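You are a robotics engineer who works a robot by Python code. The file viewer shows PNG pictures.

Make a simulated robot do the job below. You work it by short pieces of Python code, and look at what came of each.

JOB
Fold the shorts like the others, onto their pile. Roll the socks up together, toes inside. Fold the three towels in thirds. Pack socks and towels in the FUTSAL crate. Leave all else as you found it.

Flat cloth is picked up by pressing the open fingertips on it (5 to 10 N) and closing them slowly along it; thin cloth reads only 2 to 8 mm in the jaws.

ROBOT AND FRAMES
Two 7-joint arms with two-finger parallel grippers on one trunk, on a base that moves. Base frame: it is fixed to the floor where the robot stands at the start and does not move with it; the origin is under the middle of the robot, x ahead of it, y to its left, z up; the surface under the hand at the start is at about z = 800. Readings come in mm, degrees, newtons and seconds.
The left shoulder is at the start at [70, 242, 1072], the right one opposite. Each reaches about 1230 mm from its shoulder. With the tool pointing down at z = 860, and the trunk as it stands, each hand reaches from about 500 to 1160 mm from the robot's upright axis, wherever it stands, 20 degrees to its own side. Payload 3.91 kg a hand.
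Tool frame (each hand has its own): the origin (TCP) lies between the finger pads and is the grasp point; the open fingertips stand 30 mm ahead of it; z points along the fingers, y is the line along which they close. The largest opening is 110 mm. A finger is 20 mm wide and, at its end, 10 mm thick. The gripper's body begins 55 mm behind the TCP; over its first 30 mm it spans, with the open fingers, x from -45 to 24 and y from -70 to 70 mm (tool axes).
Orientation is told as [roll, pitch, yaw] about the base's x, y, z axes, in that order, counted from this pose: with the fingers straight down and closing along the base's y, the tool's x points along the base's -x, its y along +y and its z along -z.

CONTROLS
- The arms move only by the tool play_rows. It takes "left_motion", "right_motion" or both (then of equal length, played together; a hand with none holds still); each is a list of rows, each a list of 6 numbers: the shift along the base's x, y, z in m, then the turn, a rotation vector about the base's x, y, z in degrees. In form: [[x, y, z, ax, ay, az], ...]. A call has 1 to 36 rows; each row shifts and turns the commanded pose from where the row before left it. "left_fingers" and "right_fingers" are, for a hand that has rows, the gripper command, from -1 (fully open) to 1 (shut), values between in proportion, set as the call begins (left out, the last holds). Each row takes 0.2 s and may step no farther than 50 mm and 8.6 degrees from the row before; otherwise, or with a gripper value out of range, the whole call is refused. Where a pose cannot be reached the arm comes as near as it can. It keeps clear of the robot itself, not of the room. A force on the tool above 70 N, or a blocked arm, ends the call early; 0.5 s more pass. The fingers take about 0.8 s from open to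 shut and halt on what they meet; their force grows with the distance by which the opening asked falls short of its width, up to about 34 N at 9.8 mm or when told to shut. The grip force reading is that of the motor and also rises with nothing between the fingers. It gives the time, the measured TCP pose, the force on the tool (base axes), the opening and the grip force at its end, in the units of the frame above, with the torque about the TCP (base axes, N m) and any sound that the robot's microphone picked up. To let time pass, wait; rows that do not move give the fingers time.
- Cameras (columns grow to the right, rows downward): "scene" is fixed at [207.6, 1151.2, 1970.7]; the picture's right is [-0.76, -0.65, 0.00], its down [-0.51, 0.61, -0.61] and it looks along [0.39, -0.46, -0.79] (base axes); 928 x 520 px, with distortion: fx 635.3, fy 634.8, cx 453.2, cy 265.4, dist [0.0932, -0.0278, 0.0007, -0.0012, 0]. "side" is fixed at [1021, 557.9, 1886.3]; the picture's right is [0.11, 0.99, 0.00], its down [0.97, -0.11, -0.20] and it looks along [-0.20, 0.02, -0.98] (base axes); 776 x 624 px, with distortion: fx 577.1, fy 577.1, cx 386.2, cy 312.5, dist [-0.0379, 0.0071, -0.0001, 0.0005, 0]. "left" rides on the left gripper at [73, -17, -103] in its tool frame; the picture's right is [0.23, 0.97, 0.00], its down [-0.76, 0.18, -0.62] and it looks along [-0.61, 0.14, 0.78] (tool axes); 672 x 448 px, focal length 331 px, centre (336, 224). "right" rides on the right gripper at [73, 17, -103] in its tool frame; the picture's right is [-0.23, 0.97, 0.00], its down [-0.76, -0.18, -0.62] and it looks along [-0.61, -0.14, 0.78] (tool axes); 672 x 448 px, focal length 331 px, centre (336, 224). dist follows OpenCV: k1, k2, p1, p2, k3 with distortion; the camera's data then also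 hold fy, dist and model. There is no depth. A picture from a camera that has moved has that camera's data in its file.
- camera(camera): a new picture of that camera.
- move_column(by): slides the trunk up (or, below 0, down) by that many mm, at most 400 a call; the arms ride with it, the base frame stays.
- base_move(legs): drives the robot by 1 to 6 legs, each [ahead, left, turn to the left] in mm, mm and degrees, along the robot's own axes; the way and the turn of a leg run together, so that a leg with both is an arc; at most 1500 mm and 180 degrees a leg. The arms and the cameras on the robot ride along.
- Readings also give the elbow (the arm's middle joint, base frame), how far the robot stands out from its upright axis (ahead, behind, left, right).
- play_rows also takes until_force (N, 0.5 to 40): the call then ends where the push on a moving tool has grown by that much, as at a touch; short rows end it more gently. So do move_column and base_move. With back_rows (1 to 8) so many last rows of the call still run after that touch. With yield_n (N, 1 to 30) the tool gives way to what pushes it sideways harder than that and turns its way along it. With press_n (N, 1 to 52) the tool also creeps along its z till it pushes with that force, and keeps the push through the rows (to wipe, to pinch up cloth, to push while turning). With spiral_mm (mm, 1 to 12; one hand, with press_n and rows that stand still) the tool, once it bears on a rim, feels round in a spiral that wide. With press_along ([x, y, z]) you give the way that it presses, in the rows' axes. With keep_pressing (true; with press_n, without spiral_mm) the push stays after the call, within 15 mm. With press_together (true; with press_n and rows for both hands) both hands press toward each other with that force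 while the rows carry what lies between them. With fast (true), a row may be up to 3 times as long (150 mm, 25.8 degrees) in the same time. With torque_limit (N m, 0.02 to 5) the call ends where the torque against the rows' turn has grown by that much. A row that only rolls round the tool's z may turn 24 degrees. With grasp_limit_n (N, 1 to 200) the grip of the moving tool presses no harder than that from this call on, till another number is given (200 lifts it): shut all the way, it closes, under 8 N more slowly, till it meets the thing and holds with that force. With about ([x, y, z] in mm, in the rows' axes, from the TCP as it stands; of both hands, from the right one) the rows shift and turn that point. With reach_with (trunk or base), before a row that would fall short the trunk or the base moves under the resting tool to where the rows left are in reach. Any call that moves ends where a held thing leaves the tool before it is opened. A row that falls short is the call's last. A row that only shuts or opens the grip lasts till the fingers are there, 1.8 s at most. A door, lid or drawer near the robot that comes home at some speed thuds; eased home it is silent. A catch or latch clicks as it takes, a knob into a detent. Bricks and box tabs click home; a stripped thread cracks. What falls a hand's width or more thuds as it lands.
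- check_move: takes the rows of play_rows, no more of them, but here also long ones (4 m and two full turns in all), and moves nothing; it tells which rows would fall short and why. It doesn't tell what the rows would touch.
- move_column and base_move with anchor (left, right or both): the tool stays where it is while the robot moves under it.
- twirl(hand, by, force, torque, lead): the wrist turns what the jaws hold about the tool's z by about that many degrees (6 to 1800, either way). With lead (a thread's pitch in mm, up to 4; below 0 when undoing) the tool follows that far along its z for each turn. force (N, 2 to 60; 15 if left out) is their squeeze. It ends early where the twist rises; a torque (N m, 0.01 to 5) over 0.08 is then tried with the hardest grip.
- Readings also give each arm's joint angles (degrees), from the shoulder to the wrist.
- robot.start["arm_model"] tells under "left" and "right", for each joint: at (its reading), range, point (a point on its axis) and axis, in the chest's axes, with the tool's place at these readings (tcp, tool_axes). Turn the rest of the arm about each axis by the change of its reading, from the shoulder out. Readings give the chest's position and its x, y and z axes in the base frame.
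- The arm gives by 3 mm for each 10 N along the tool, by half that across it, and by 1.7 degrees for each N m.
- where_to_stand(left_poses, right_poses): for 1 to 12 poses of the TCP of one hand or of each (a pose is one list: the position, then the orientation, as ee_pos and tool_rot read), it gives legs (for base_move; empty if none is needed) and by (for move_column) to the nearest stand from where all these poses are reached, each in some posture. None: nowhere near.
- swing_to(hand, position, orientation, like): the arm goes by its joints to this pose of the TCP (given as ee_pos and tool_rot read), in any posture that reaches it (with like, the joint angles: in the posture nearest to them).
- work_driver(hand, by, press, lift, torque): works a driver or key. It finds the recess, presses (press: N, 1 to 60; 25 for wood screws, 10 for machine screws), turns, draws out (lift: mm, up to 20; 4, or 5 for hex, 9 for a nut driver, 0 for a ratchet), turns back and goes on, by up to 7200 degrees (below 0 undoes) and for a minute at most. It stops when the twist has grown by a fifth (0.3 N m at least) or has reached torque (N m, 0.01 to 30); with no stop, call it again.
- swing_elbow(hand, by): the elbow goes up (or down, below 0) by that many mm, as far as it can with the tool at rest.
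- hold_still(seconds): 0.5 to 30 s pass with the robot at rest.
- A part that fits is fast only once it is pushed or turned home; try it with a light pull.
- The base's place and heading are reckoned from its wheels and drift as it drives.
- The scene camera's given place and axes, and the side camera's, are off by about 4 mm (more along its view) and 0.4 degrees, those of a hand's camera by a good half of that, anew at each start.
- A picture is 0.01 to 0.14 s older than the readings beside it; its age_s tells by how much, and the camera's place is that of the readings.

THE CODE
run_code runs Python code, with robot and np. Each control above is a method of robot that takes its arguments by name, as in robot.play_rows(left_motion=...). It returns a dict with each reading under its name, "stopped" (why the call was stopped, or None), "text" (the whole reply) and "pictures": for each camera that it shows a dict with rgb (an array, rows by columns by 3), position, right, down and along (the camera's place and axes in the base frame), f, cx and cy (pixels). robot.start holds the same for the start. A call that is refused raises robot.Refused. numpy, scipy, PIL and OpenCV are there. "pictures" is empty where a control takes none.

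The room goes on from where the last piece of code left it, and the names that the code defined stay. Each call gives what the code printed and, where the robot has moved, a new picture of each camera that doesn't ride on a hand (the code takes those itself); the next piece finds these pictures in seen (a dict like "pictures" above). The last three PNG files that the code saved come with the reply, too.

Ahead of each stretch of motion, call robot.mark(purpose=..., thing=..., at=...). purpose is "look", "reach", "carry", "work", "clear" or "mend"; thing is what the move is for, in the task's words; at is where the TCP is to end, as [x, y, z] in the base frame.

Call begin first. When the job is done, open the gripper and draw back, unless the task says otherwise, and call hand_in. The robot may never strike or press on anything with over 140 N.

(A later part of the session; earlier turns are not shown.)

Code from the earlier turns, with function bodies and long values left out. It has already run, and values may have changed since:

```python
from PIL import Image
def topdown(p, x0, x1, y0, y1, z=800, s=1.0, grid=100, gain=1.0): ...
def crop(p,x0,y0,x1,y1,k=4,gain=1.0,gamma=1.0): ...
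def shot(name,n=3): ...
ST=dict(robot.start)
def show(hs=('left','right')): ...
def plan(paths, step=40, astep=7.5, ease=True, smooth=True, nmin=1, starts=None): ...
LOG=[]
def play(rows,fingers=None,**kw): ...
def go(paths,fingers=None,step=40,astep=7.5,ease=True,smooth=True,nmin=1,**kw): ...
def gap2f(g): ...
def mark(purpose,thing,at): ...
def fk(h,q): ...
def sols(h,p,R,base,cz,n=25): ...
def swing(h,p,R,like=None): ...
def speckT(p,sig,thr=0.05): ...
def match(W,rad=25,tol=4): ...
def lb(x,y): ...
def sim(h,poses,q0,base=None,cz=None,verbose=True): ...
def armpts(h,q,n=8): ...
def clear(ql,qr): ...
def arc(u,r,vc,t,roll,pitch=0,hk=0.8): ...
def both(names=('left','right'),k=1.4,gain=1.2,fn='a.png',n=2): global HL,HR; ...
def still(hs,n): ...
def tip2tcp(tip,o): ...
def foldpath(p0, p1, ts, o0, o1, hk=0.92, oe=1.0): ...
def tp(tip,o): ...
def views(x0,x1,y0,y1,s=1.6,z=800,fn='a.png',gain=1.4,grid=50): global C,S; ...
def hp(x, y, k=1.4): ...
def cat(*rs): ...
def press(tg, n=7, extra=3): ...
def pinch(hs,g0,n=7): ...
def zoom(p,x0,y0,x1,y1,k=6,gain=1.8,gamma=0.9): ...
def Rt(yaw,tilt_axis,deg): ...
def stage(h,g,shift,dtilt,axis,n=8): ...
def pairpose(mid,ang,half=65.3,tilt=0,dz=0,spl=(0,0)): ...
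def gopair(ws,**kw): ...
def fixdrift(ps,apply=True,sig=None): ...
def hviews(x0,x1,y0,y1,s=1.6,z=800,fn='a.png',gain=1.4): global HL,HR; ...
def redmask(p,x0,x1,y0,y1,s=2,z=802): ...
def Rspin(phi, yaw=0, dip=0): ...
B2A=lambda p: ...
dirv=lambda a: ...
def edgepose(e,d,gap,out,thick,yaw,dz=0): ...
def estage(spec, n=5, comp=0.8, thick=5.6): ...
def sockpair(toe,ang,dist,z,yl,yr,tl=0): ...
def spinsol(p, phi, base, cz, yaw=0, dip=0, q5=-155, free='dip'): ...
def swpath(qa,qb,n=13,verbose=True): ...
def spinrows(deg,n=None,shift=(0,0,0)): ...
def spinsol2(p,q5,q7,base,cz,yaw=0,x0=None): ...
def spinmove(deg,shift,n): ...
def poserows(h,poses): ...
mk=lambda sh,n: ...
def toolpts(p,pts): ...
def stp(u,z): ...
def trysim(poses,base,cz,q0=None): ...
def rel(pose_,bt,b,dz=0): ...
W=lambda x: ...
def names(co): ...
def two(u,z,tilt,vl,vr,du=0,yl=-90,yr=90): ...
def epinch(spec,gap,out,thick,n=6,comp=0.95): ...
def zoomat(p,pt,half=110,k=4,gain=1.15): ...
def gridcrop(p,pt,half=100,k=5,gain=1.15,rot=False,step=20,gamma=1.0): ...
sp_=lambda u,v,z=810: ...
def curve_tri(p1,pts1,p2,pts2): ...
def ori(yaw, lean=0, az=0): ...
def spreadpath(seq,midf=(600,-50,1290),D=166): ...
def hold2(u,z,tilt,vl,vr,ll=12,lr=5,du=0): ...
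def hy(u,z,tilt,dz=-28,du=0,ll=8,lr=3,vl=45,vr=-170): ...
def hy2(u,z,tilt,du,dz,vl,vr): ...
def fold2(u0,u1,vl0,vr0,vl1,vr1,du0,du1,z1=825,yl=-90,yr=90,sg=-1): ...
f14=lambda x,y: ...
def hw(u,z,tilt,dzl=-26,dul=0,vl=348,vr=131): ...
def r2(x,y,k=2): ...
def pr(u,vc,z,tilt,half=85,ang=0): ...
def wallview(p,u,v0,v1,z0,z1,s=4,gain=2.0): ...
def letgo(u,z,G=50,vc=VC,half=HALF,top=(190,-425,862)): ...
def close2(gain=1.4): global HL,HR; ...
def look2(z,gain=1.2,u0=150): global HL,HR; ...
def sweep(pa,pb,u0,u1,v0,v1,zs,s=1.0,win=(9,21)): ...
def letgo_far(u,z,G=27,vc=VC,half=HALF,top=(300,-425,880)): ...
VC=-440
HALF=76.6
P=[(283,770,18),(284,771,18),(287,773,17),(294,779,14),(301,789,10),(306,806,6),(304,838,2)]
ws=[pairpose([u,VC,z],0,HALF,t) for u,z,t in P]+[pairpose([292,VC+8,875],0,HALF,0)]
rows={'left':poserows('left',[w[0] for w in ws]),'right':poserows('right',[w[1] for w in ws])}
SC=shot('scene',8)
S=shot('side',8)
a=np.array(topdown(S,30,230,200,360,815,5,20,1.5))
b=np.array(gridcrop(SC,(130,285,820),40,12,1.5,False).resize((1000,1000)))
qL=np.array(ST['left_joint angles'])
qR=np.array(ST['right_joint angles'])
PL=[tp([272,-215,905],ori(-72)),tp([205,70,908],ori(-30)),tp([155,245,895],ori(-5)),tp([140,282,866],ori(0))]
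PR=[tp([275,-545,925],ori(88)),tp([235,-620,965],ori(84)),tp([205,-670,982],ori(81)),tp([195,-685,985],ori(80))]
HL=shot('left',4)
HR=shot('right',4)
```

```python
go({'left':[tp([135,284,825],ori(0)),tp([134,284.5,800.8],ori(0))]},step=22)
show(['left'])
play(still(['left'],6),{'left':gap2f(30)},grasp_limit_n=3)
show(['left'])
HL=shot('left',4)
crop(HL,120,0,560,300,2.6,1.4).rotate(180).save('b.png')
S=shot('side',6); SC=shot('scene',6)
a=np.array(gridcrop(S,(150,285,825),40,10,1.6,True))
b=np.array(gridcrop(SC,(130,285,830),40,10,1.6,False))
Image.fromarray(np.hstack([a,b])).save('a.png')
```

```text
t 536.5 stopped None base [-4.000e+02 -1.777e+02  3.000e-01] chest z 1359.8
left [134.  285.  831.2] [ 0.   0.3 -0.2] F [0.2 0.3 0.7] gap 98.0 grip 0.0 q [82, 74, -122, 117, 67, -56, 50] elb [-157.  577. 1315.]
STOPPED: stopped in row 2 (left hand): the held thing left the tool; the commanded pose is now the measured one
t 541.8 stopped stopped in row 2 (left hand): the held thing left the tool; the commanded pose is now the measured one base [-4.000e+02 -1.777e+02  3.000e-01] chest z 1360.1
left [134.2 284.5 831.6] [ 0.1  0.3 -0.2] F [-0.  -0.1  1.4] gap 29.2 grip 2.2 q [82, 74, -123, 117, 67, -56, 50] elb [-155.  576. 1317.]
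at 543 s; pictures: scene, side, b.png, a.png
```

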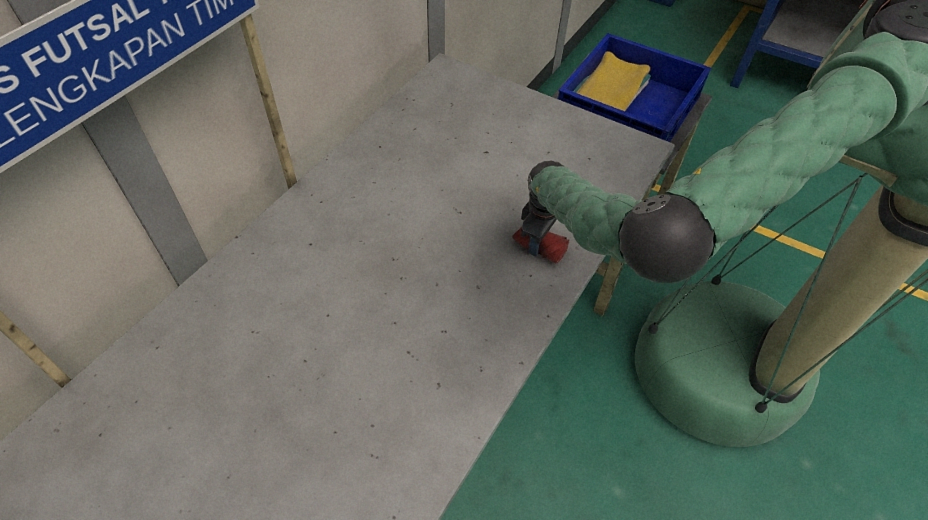

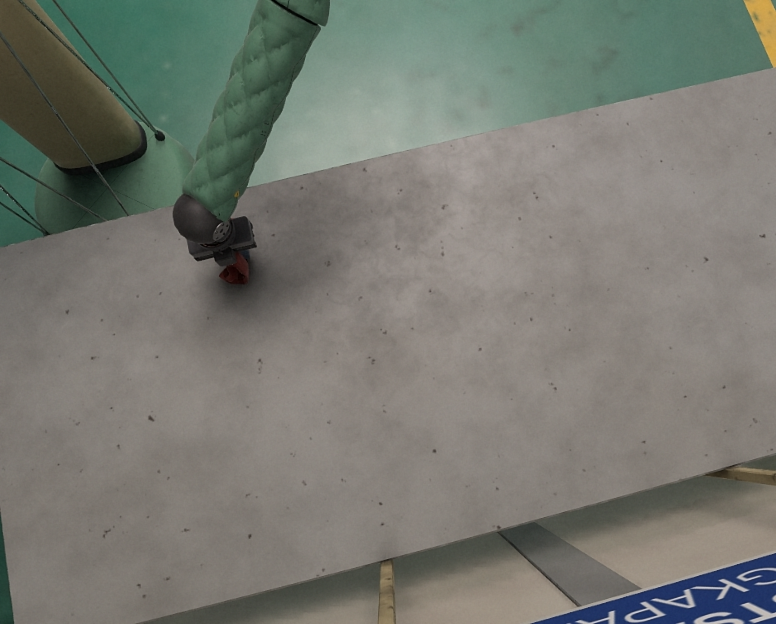

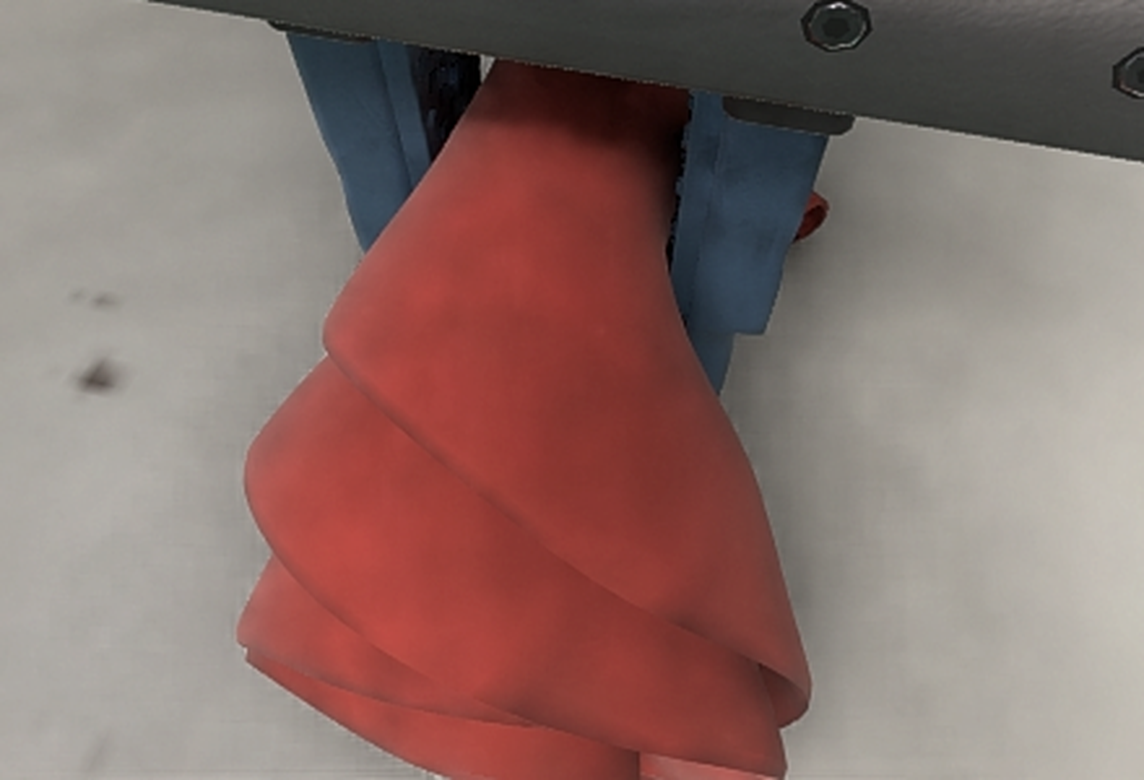

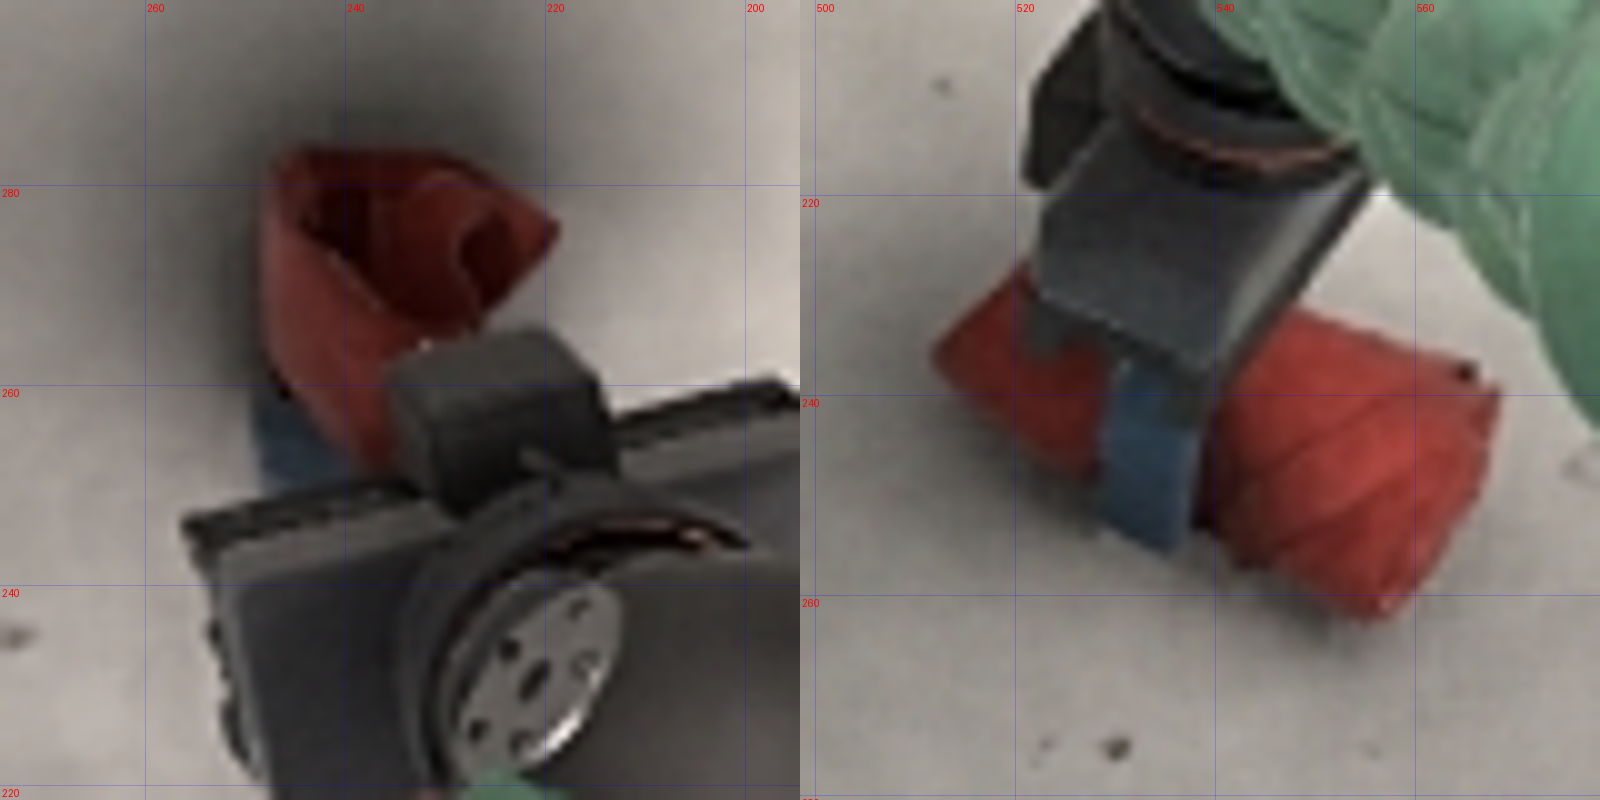

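```python
mark('carry','sock roll (into the FUTSAL crate)',[118,-385,738])
rows=plan({'left':[tp([134,284,825],ori(0)),tp([134,270,862],ori(0))]},step=14)
play(cat(still(['left'],1),rows),{'left':gap2f(24)})
show(['left'])
HL=shot('left',4)
crop(HL,120,0,560,300,2.6,1.4).rotate(180).save('b.png')
S=shot('side',6); SC=shot('scene',6)
a=np.array(gridcrop(S,(150,270,885),40,10,1.6,True))
b=np.array(gridcrop(SC,(130,270,880),40,10,1.6,False))
Image.fromarray(np.hstack([a,b])).save('a.png')
```

```text
t 545.3 stopped None base [-4.000e+02 -1.777e+02  3.000e-01] chest z 1360.1
left [134.3 270.7 892. ] [ 0.   0.3 -0.2] F [ 0.2 -0.1 -0.1] gap 24.4 grip 3.7 q [86, 76, -120, 121, 70, -62, 50] elb [-176.  584. 1330.]
at 548 s; pictures: scene, side, b.png, a.png
```

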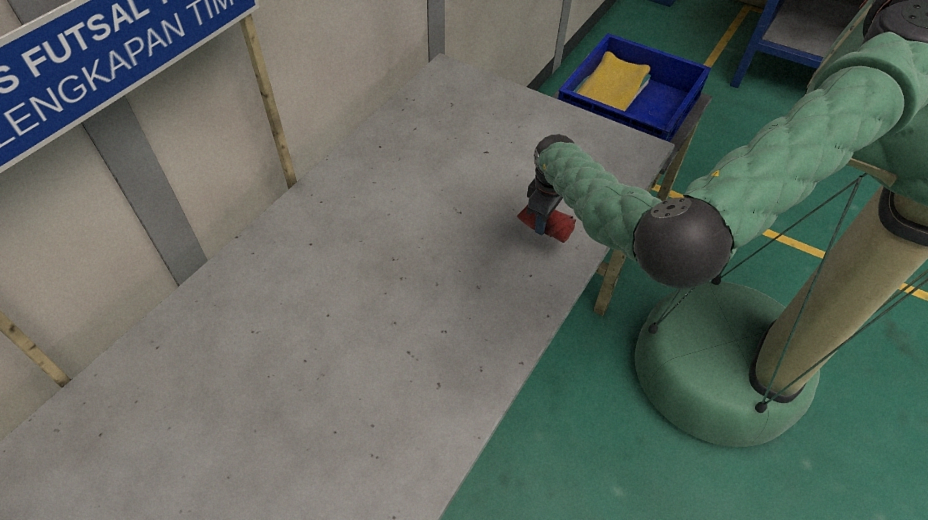

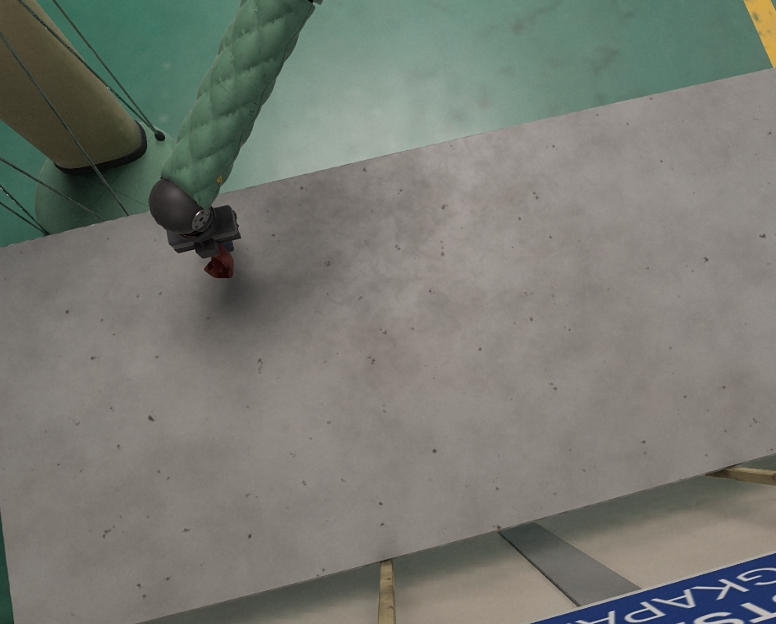

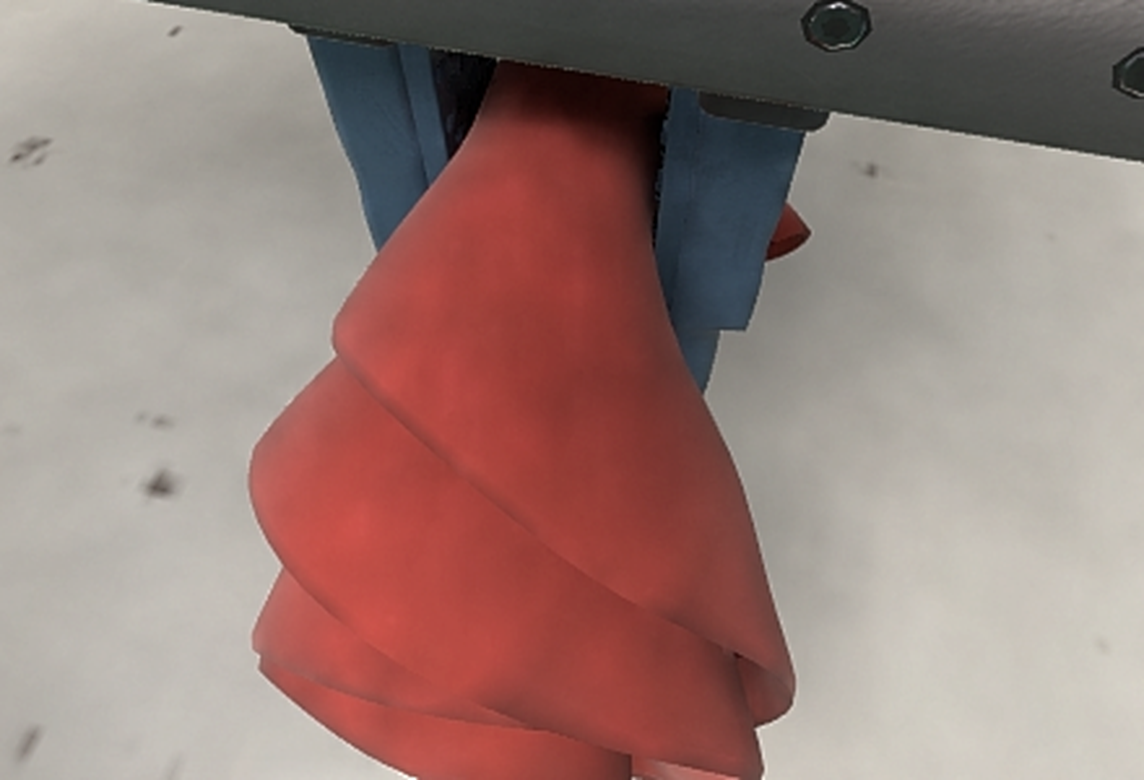

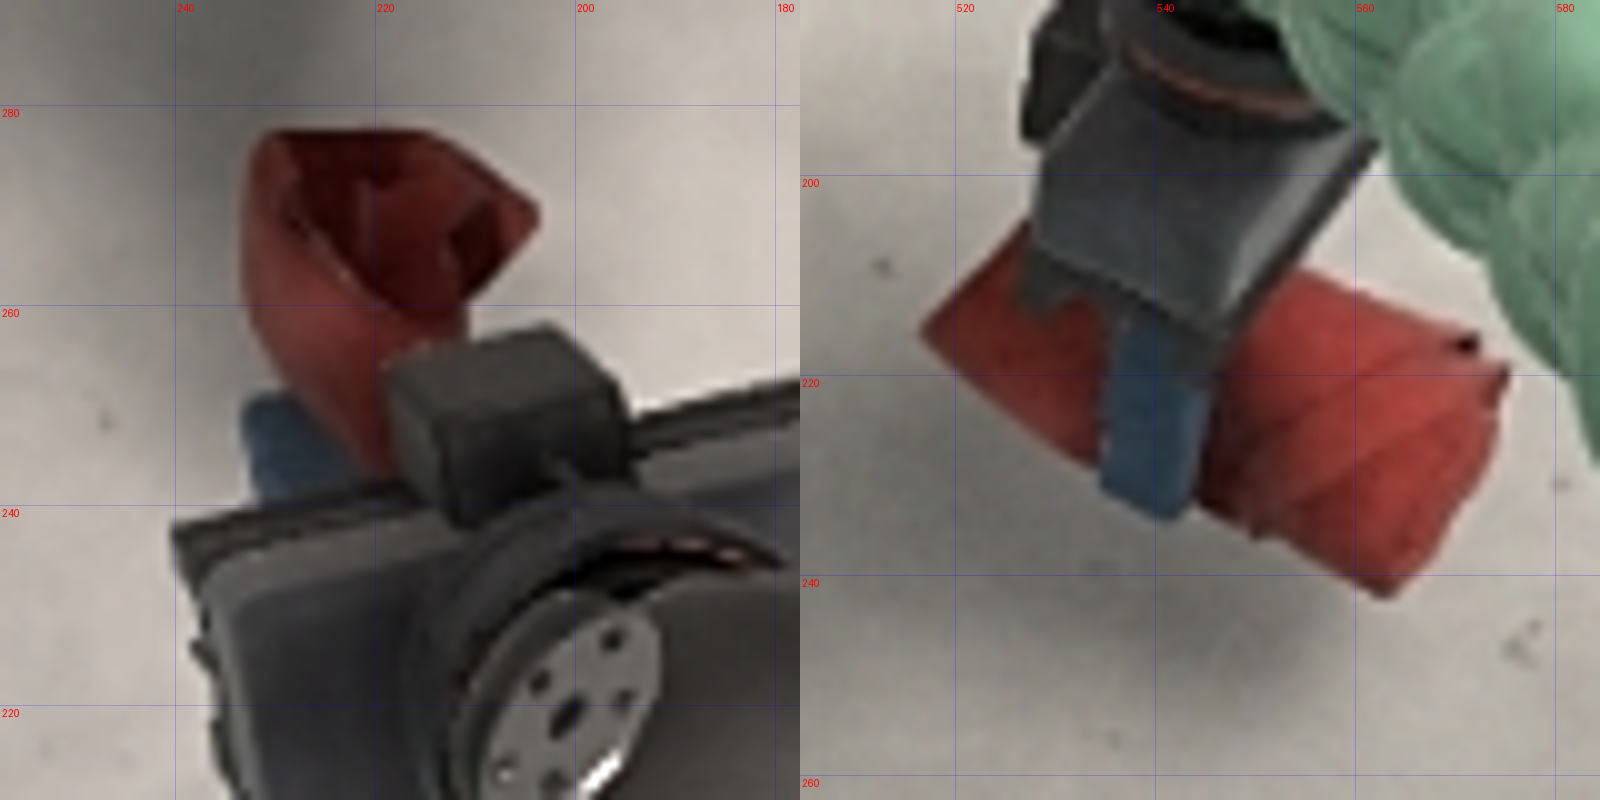

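```python
PL=[tp([140,170,880],ori(-12)),tp([150,-100,882],ori(-55)),tp([136,-340,872],ori(-85,2,0)),tp([127,-415,835],ori(-90,4,0)),tp([125,-420,780],ori(-90,4,0))]
mark('carry','sock roll (into the FUTSAL crate)',[127,-420,738])
go({'left':PL},step=32,astep=6)
show(['left'])
HL=shot('left',4); HR=shot('right',4)
Image.fromarray(np.hstack([np.array(crop(HL,0,0,672,360,1.4,1.3).rotate(180)),np.array(crop(HR,0,0,672,360,1.4,1.2).rotate(180))])).save('b.png')
Image.fromarray(np.hstack([np.array(topdown(HL,0,260,-620,-260,800,2.4,20,1.5)),np.array(topdown(HR,0,260,-620,-260,800,2.4,20,1.5))])).save('a.png')
```

```text
t 553.5 stopped None base [-4.000e+02 -1.777e+02  3.000e-01] chest z 1360.0
left [ 126.7 -420.1  808.5] [ -4.2  -0.4 -89.7] F [0.3 0.1 0.2] gap 24.1 grip 2.6 q [76, 0, -116, 95, 76, -65, 10] elb [ 189.   37. 1214.]
at 555 s; pictures: scene, side, b.png, a.png
```

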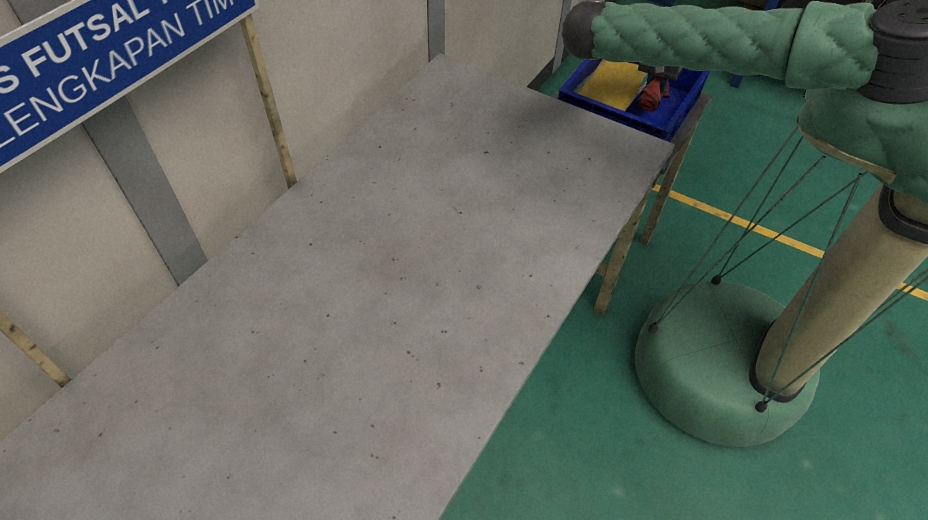

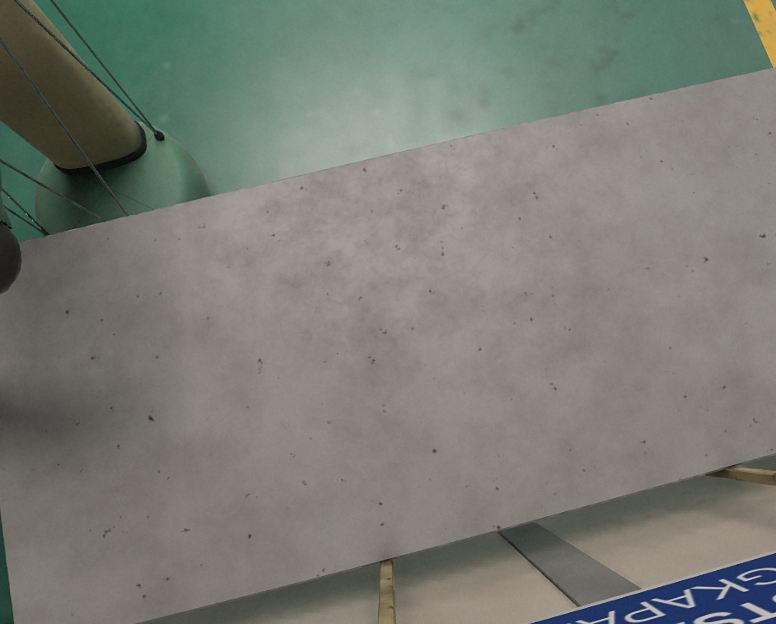

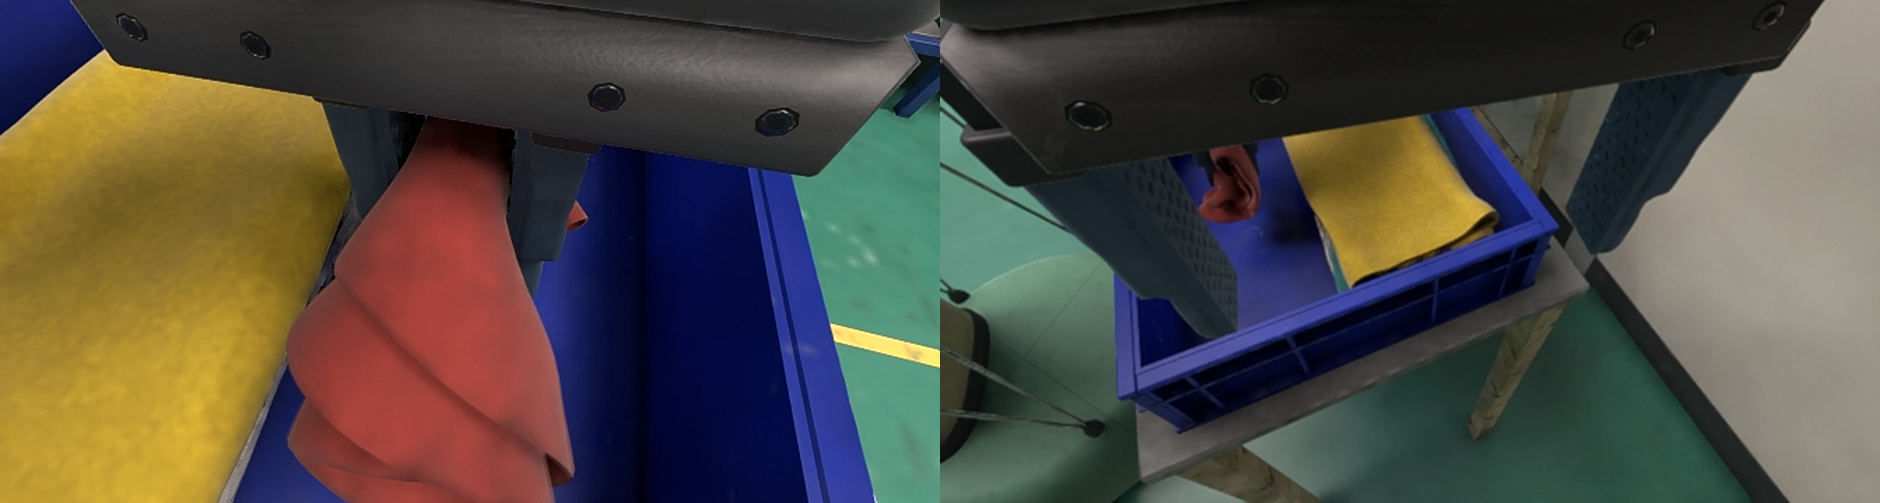

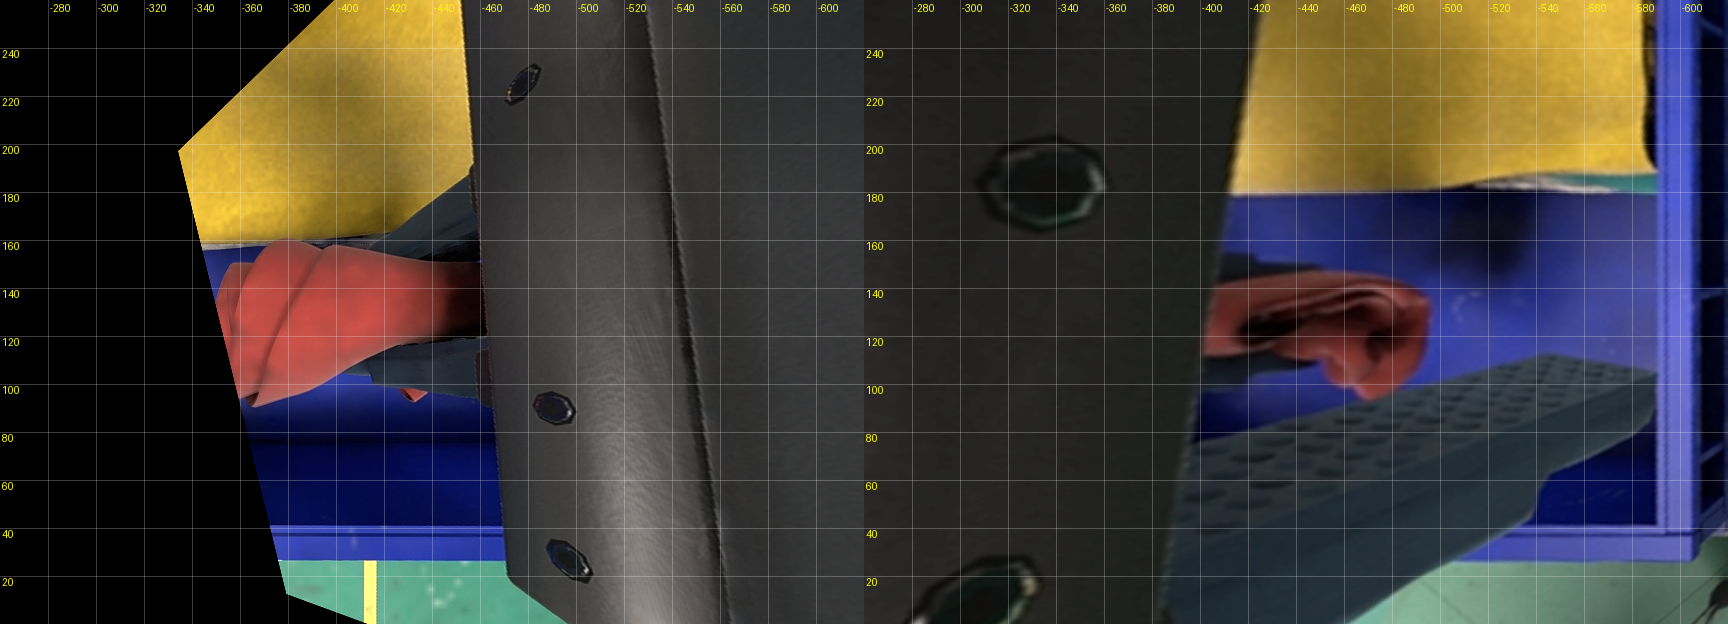

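```python
show(['left'])
go({'left':[tp([122,-420,735],ori(-90,3.5,0)),tp([121,-420,708.5],ori(-90,3,0))]},step=15)
show(['left'])
HL=shot('left',4); HR=shot('right',4)
Image.fromarray(np.hstack([np.array(crop(HL,120,0,560,300,2.2,1.4).rotate(180)),np.array(crop(HR,360,130,580,280,4.4,1.5).rotate(180))])).save('b.png')
```

```text
t 553.5 stopped None base [-4.000e+02 -1.777e+02  3.000e-01] chest z 1360.0
left [ 126.7 -420.1  808.5] [ -4.2  -0.4 -89.7] F [0.3 0.1 0.2] gap 24.1 grip 2.6 q [76, 0, -116, 95, 76, -65, 10] elb [ 189.   37. 1214.]
t 558.4 stopped None base [-4.000e+02 -1.777e+02  3.000e-01] chest z 1360.2
left [ 122.6 -420.5  739.9] [ -3.    0.1 -90. ] F [ 0.1 -0.4  2.4] gap 24.4 grip 2.6 q [72, -1, -119, 90, 72, -62, 10] elb [ 174.   22. 1174.]
at 560 s; pictures: scene, side, b.png
```

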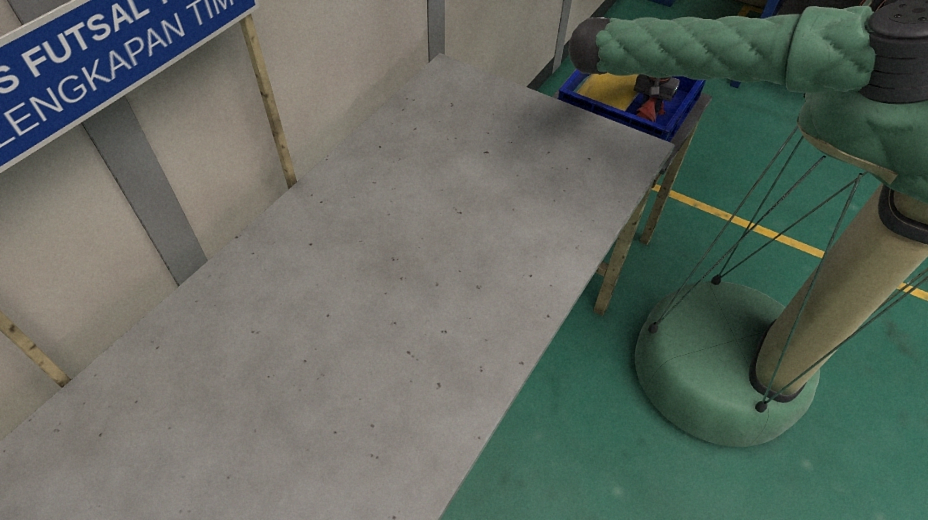

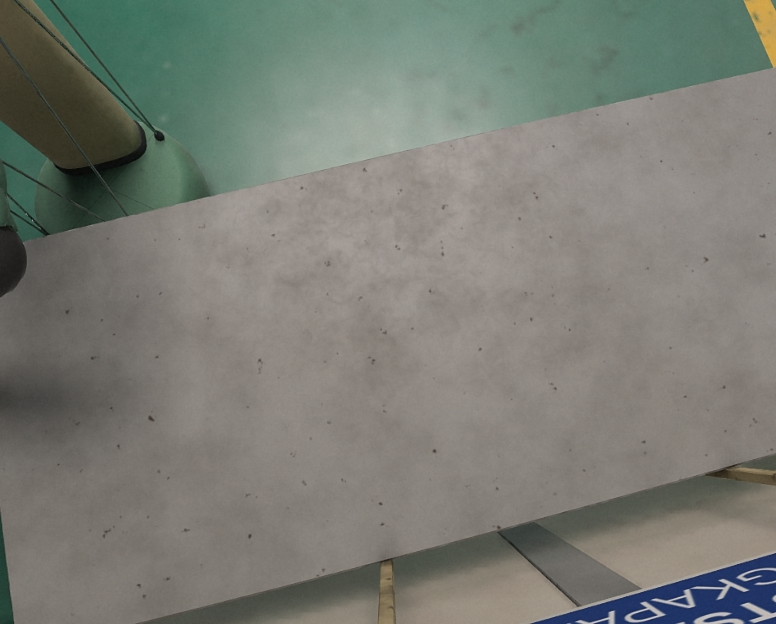

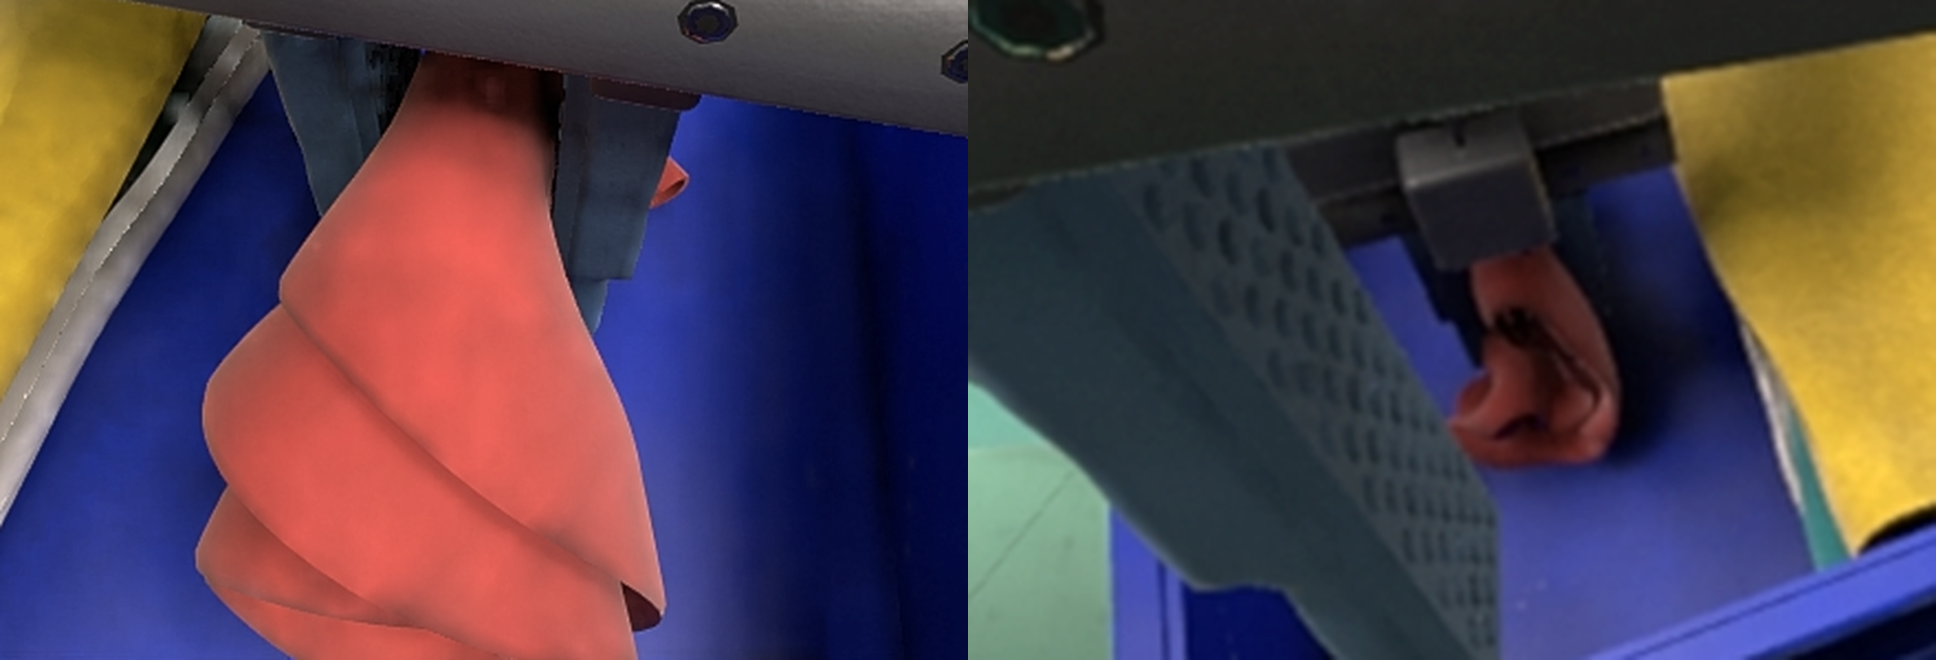

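```python
mark('clear','sock roll',[118,-410,860])
ws=[tp([120.5,-420,710],ori(-90,3,0)),tp([119.5,-420,710.5],ori(-90,3,0)),tp([118.5,-420,711],ori(-90,3,0)),tp([118,-420,712],ori(-90,3,0)),tp([118,-420,722],ori(-90,3,0)),tp([118,-420,742],ori(-90,2.5,0)),tp([118,-420,770],ori(-90,2,0)),tp([118,-418,802],ori(-90,1,0)),tp([118,-412,828],ori(-90,0,0))]
play({'left':poserows('left',ws)},{'left':gap2f(80)},grasp_limit_n=200)
show(['left'])
HL=shot('left',4); HR=shot('right',6); SC=shot('scene',8)
Image.fromarray(np.hstack([np.array(crop(HL,120,0,560,300,2.2,1.4).rotate(180)),np.array(crop(HR,360,130,580,280,4.4,1.5).rotate(180))])).save('b.png')
gridcrop(SC,(130,-420,740),45,11,1.5,False,gamma=0.9).save('a.png')
```

```text
t 561.9 stopped None base [-4.000e+02 -1.777e+02  3.000e-01] chest z 1360.0
left [ 118.1 -412.   857.1] [  0.    0.  -90.4] F [ 0.5 -0.1  0. ] gap 79.5 grip 0.0 q [80, 1, -115, 101, 74, -68, 15] elb [ 199.   44. 1252.]
at 563 s; pictures: scene, side, b.png, a.png
```

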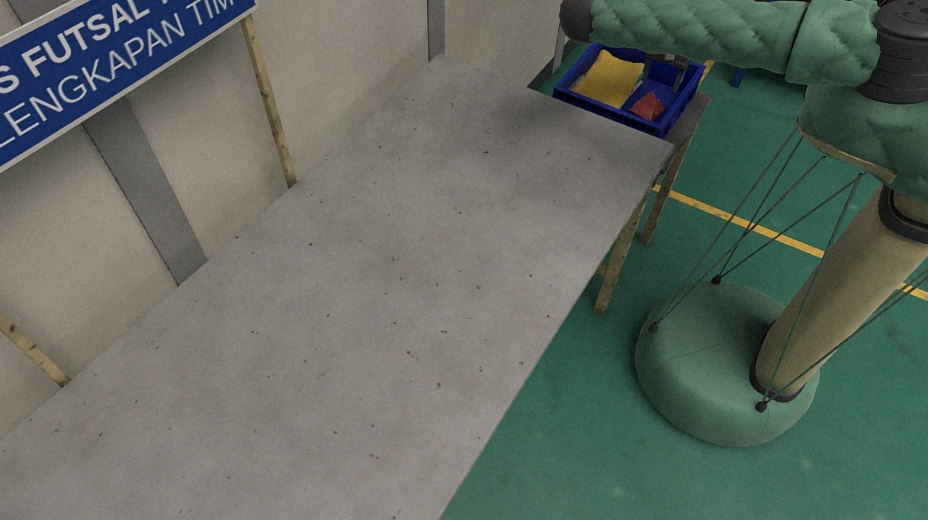

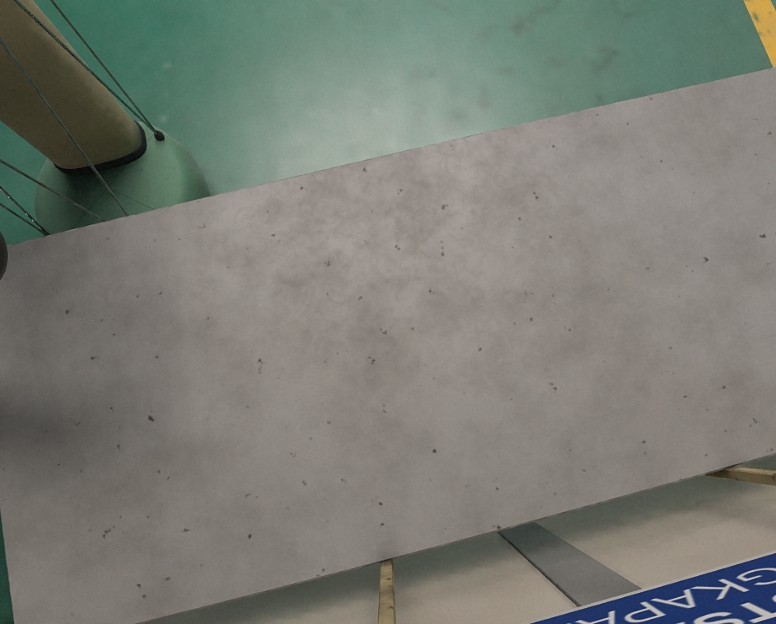

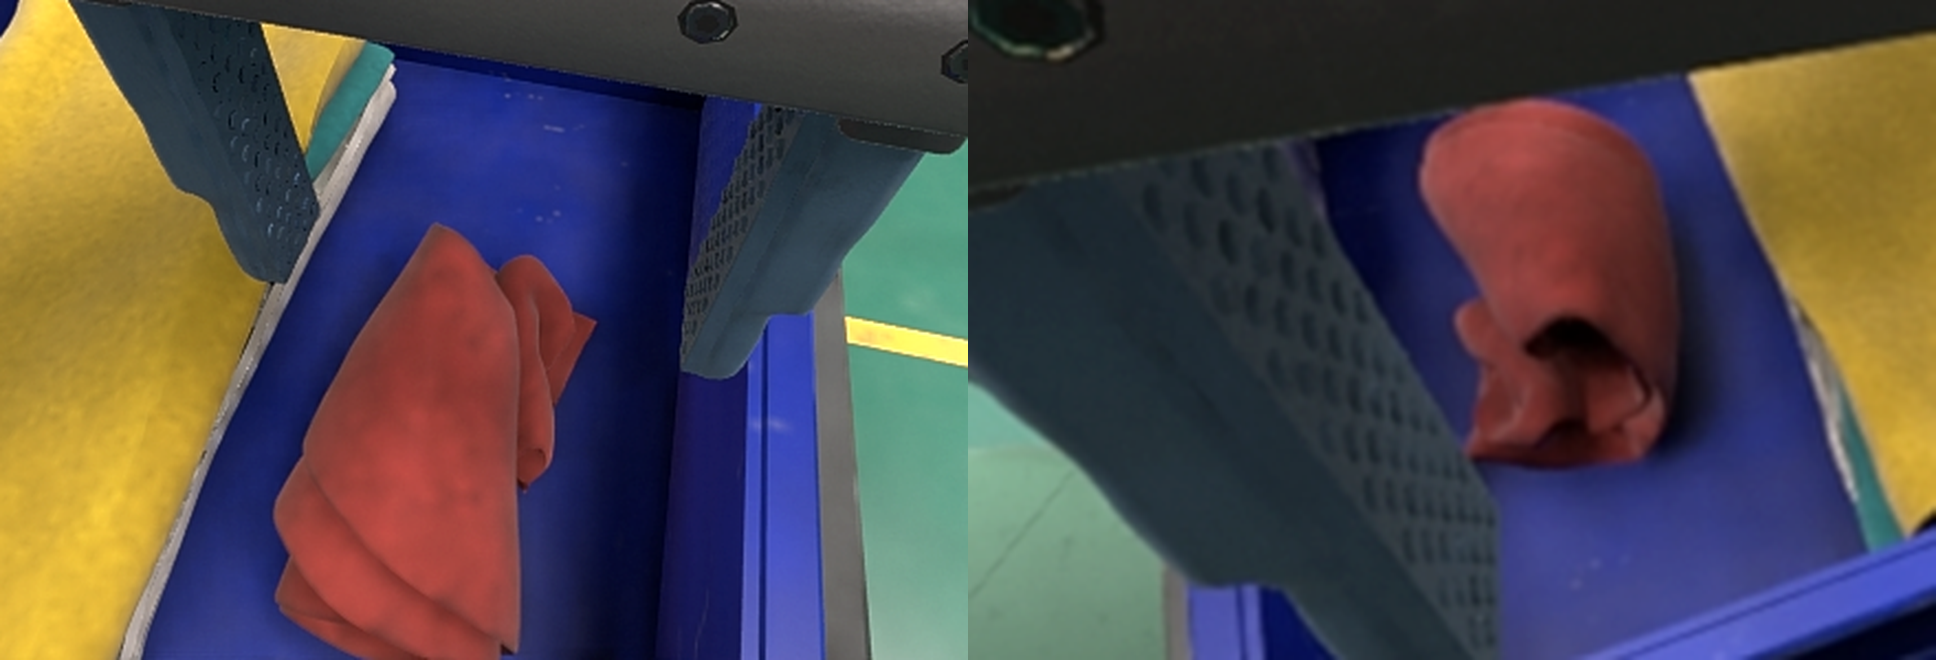

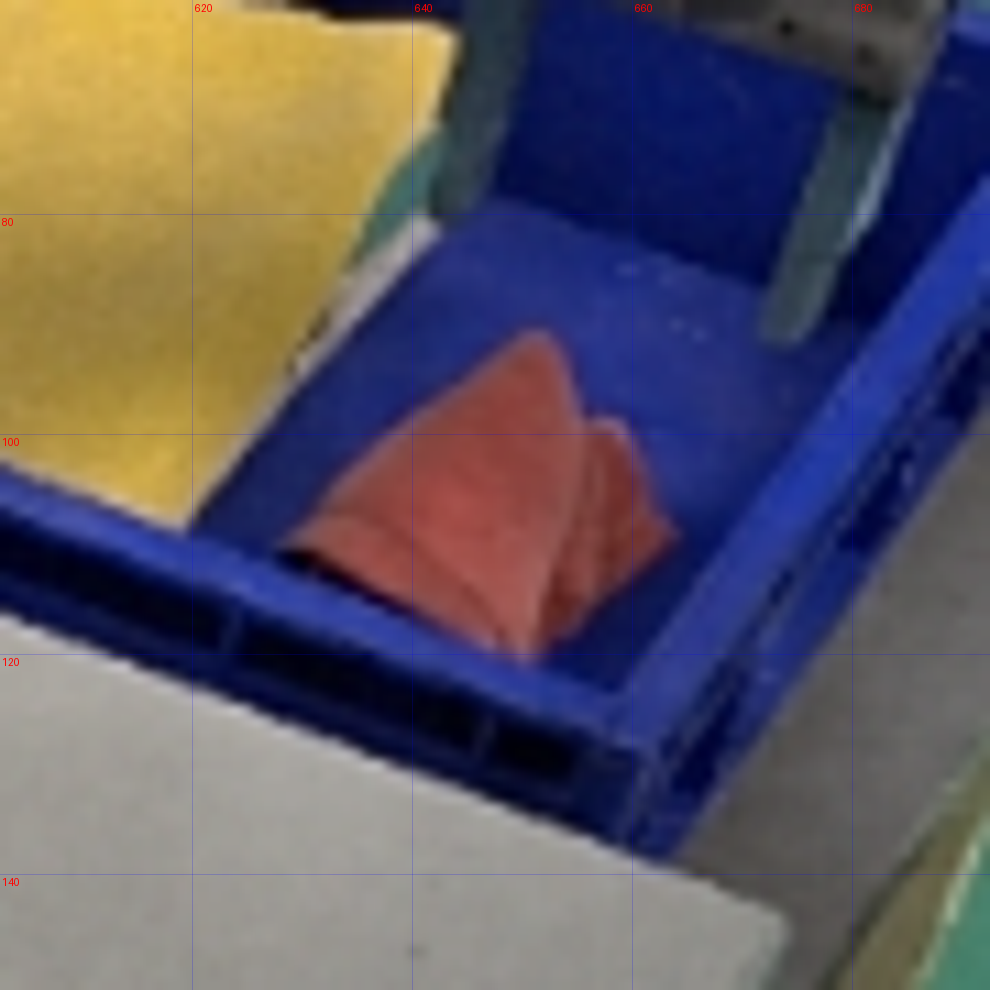

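```python
print(LOG[-1])
Image.fromarray(np.hstack([np.array(topdown(HR,0,420,-640,-260,800,2.2,20,1.5)),np.array(topdown(SC,0,420,-640,-260,800,2.2,20,1.3))])).save('a.png')
crop(HR,0,0,672,400,2.2,1.3).rotate(180).save('b.png')
```

```text
clock: 561.9
left_ee_pos: [739.5, -372.8, 857.1]
left_tool_rot: [0.0, 0.0, -82.0]
left_ft_force: [0.5, 0.0, 0.0]
left_ft_torque: [-0.01, 0.08, 0.0]
left_finger_gap: 79.5
left_gripper_force: 0.0
left_joint angles: [80.1, 1.1, -115.2, 101.4, 73.7, -67.5, 15.4]
left_elbow: [753.0, 90.0, 1252.0]
right_ee_pos: [856.4, -632.4, 1013.9]
right_tool_rot: [-0.1, -0.3, 88.4]
right_ft_force: [-0.6, 0.3, -0.7]
right_ft_torque: [-0.04, -0.1, -0.02]
right_finger_gap: 109.9
right_gripper_force: 0.0
right_joint angles: [67.7, 81.7, -83.3, 118.3, 79.5, -77.6, -42.4]
right_elbow: [481.0, -953.0, 1322.0]
left joints allow a turn about the tool's z of: [190.0, -200.0]
trunk travel left (down, up): [-806.0, 134.0]
robot x, y, heading: [192.9, -216.3, 8.7]
stands out: [690.0, 270.0, 320.0, 860.0]
chest position: [202.9, -220.6, 1360.0]
chest axes: [[0.989, 0.1477, -0.008], [-0.1476, 0.989, 0.0049], [0.0086, -0.0037, 1.0]]
at 563 s; pictures: a.png, b.png
```

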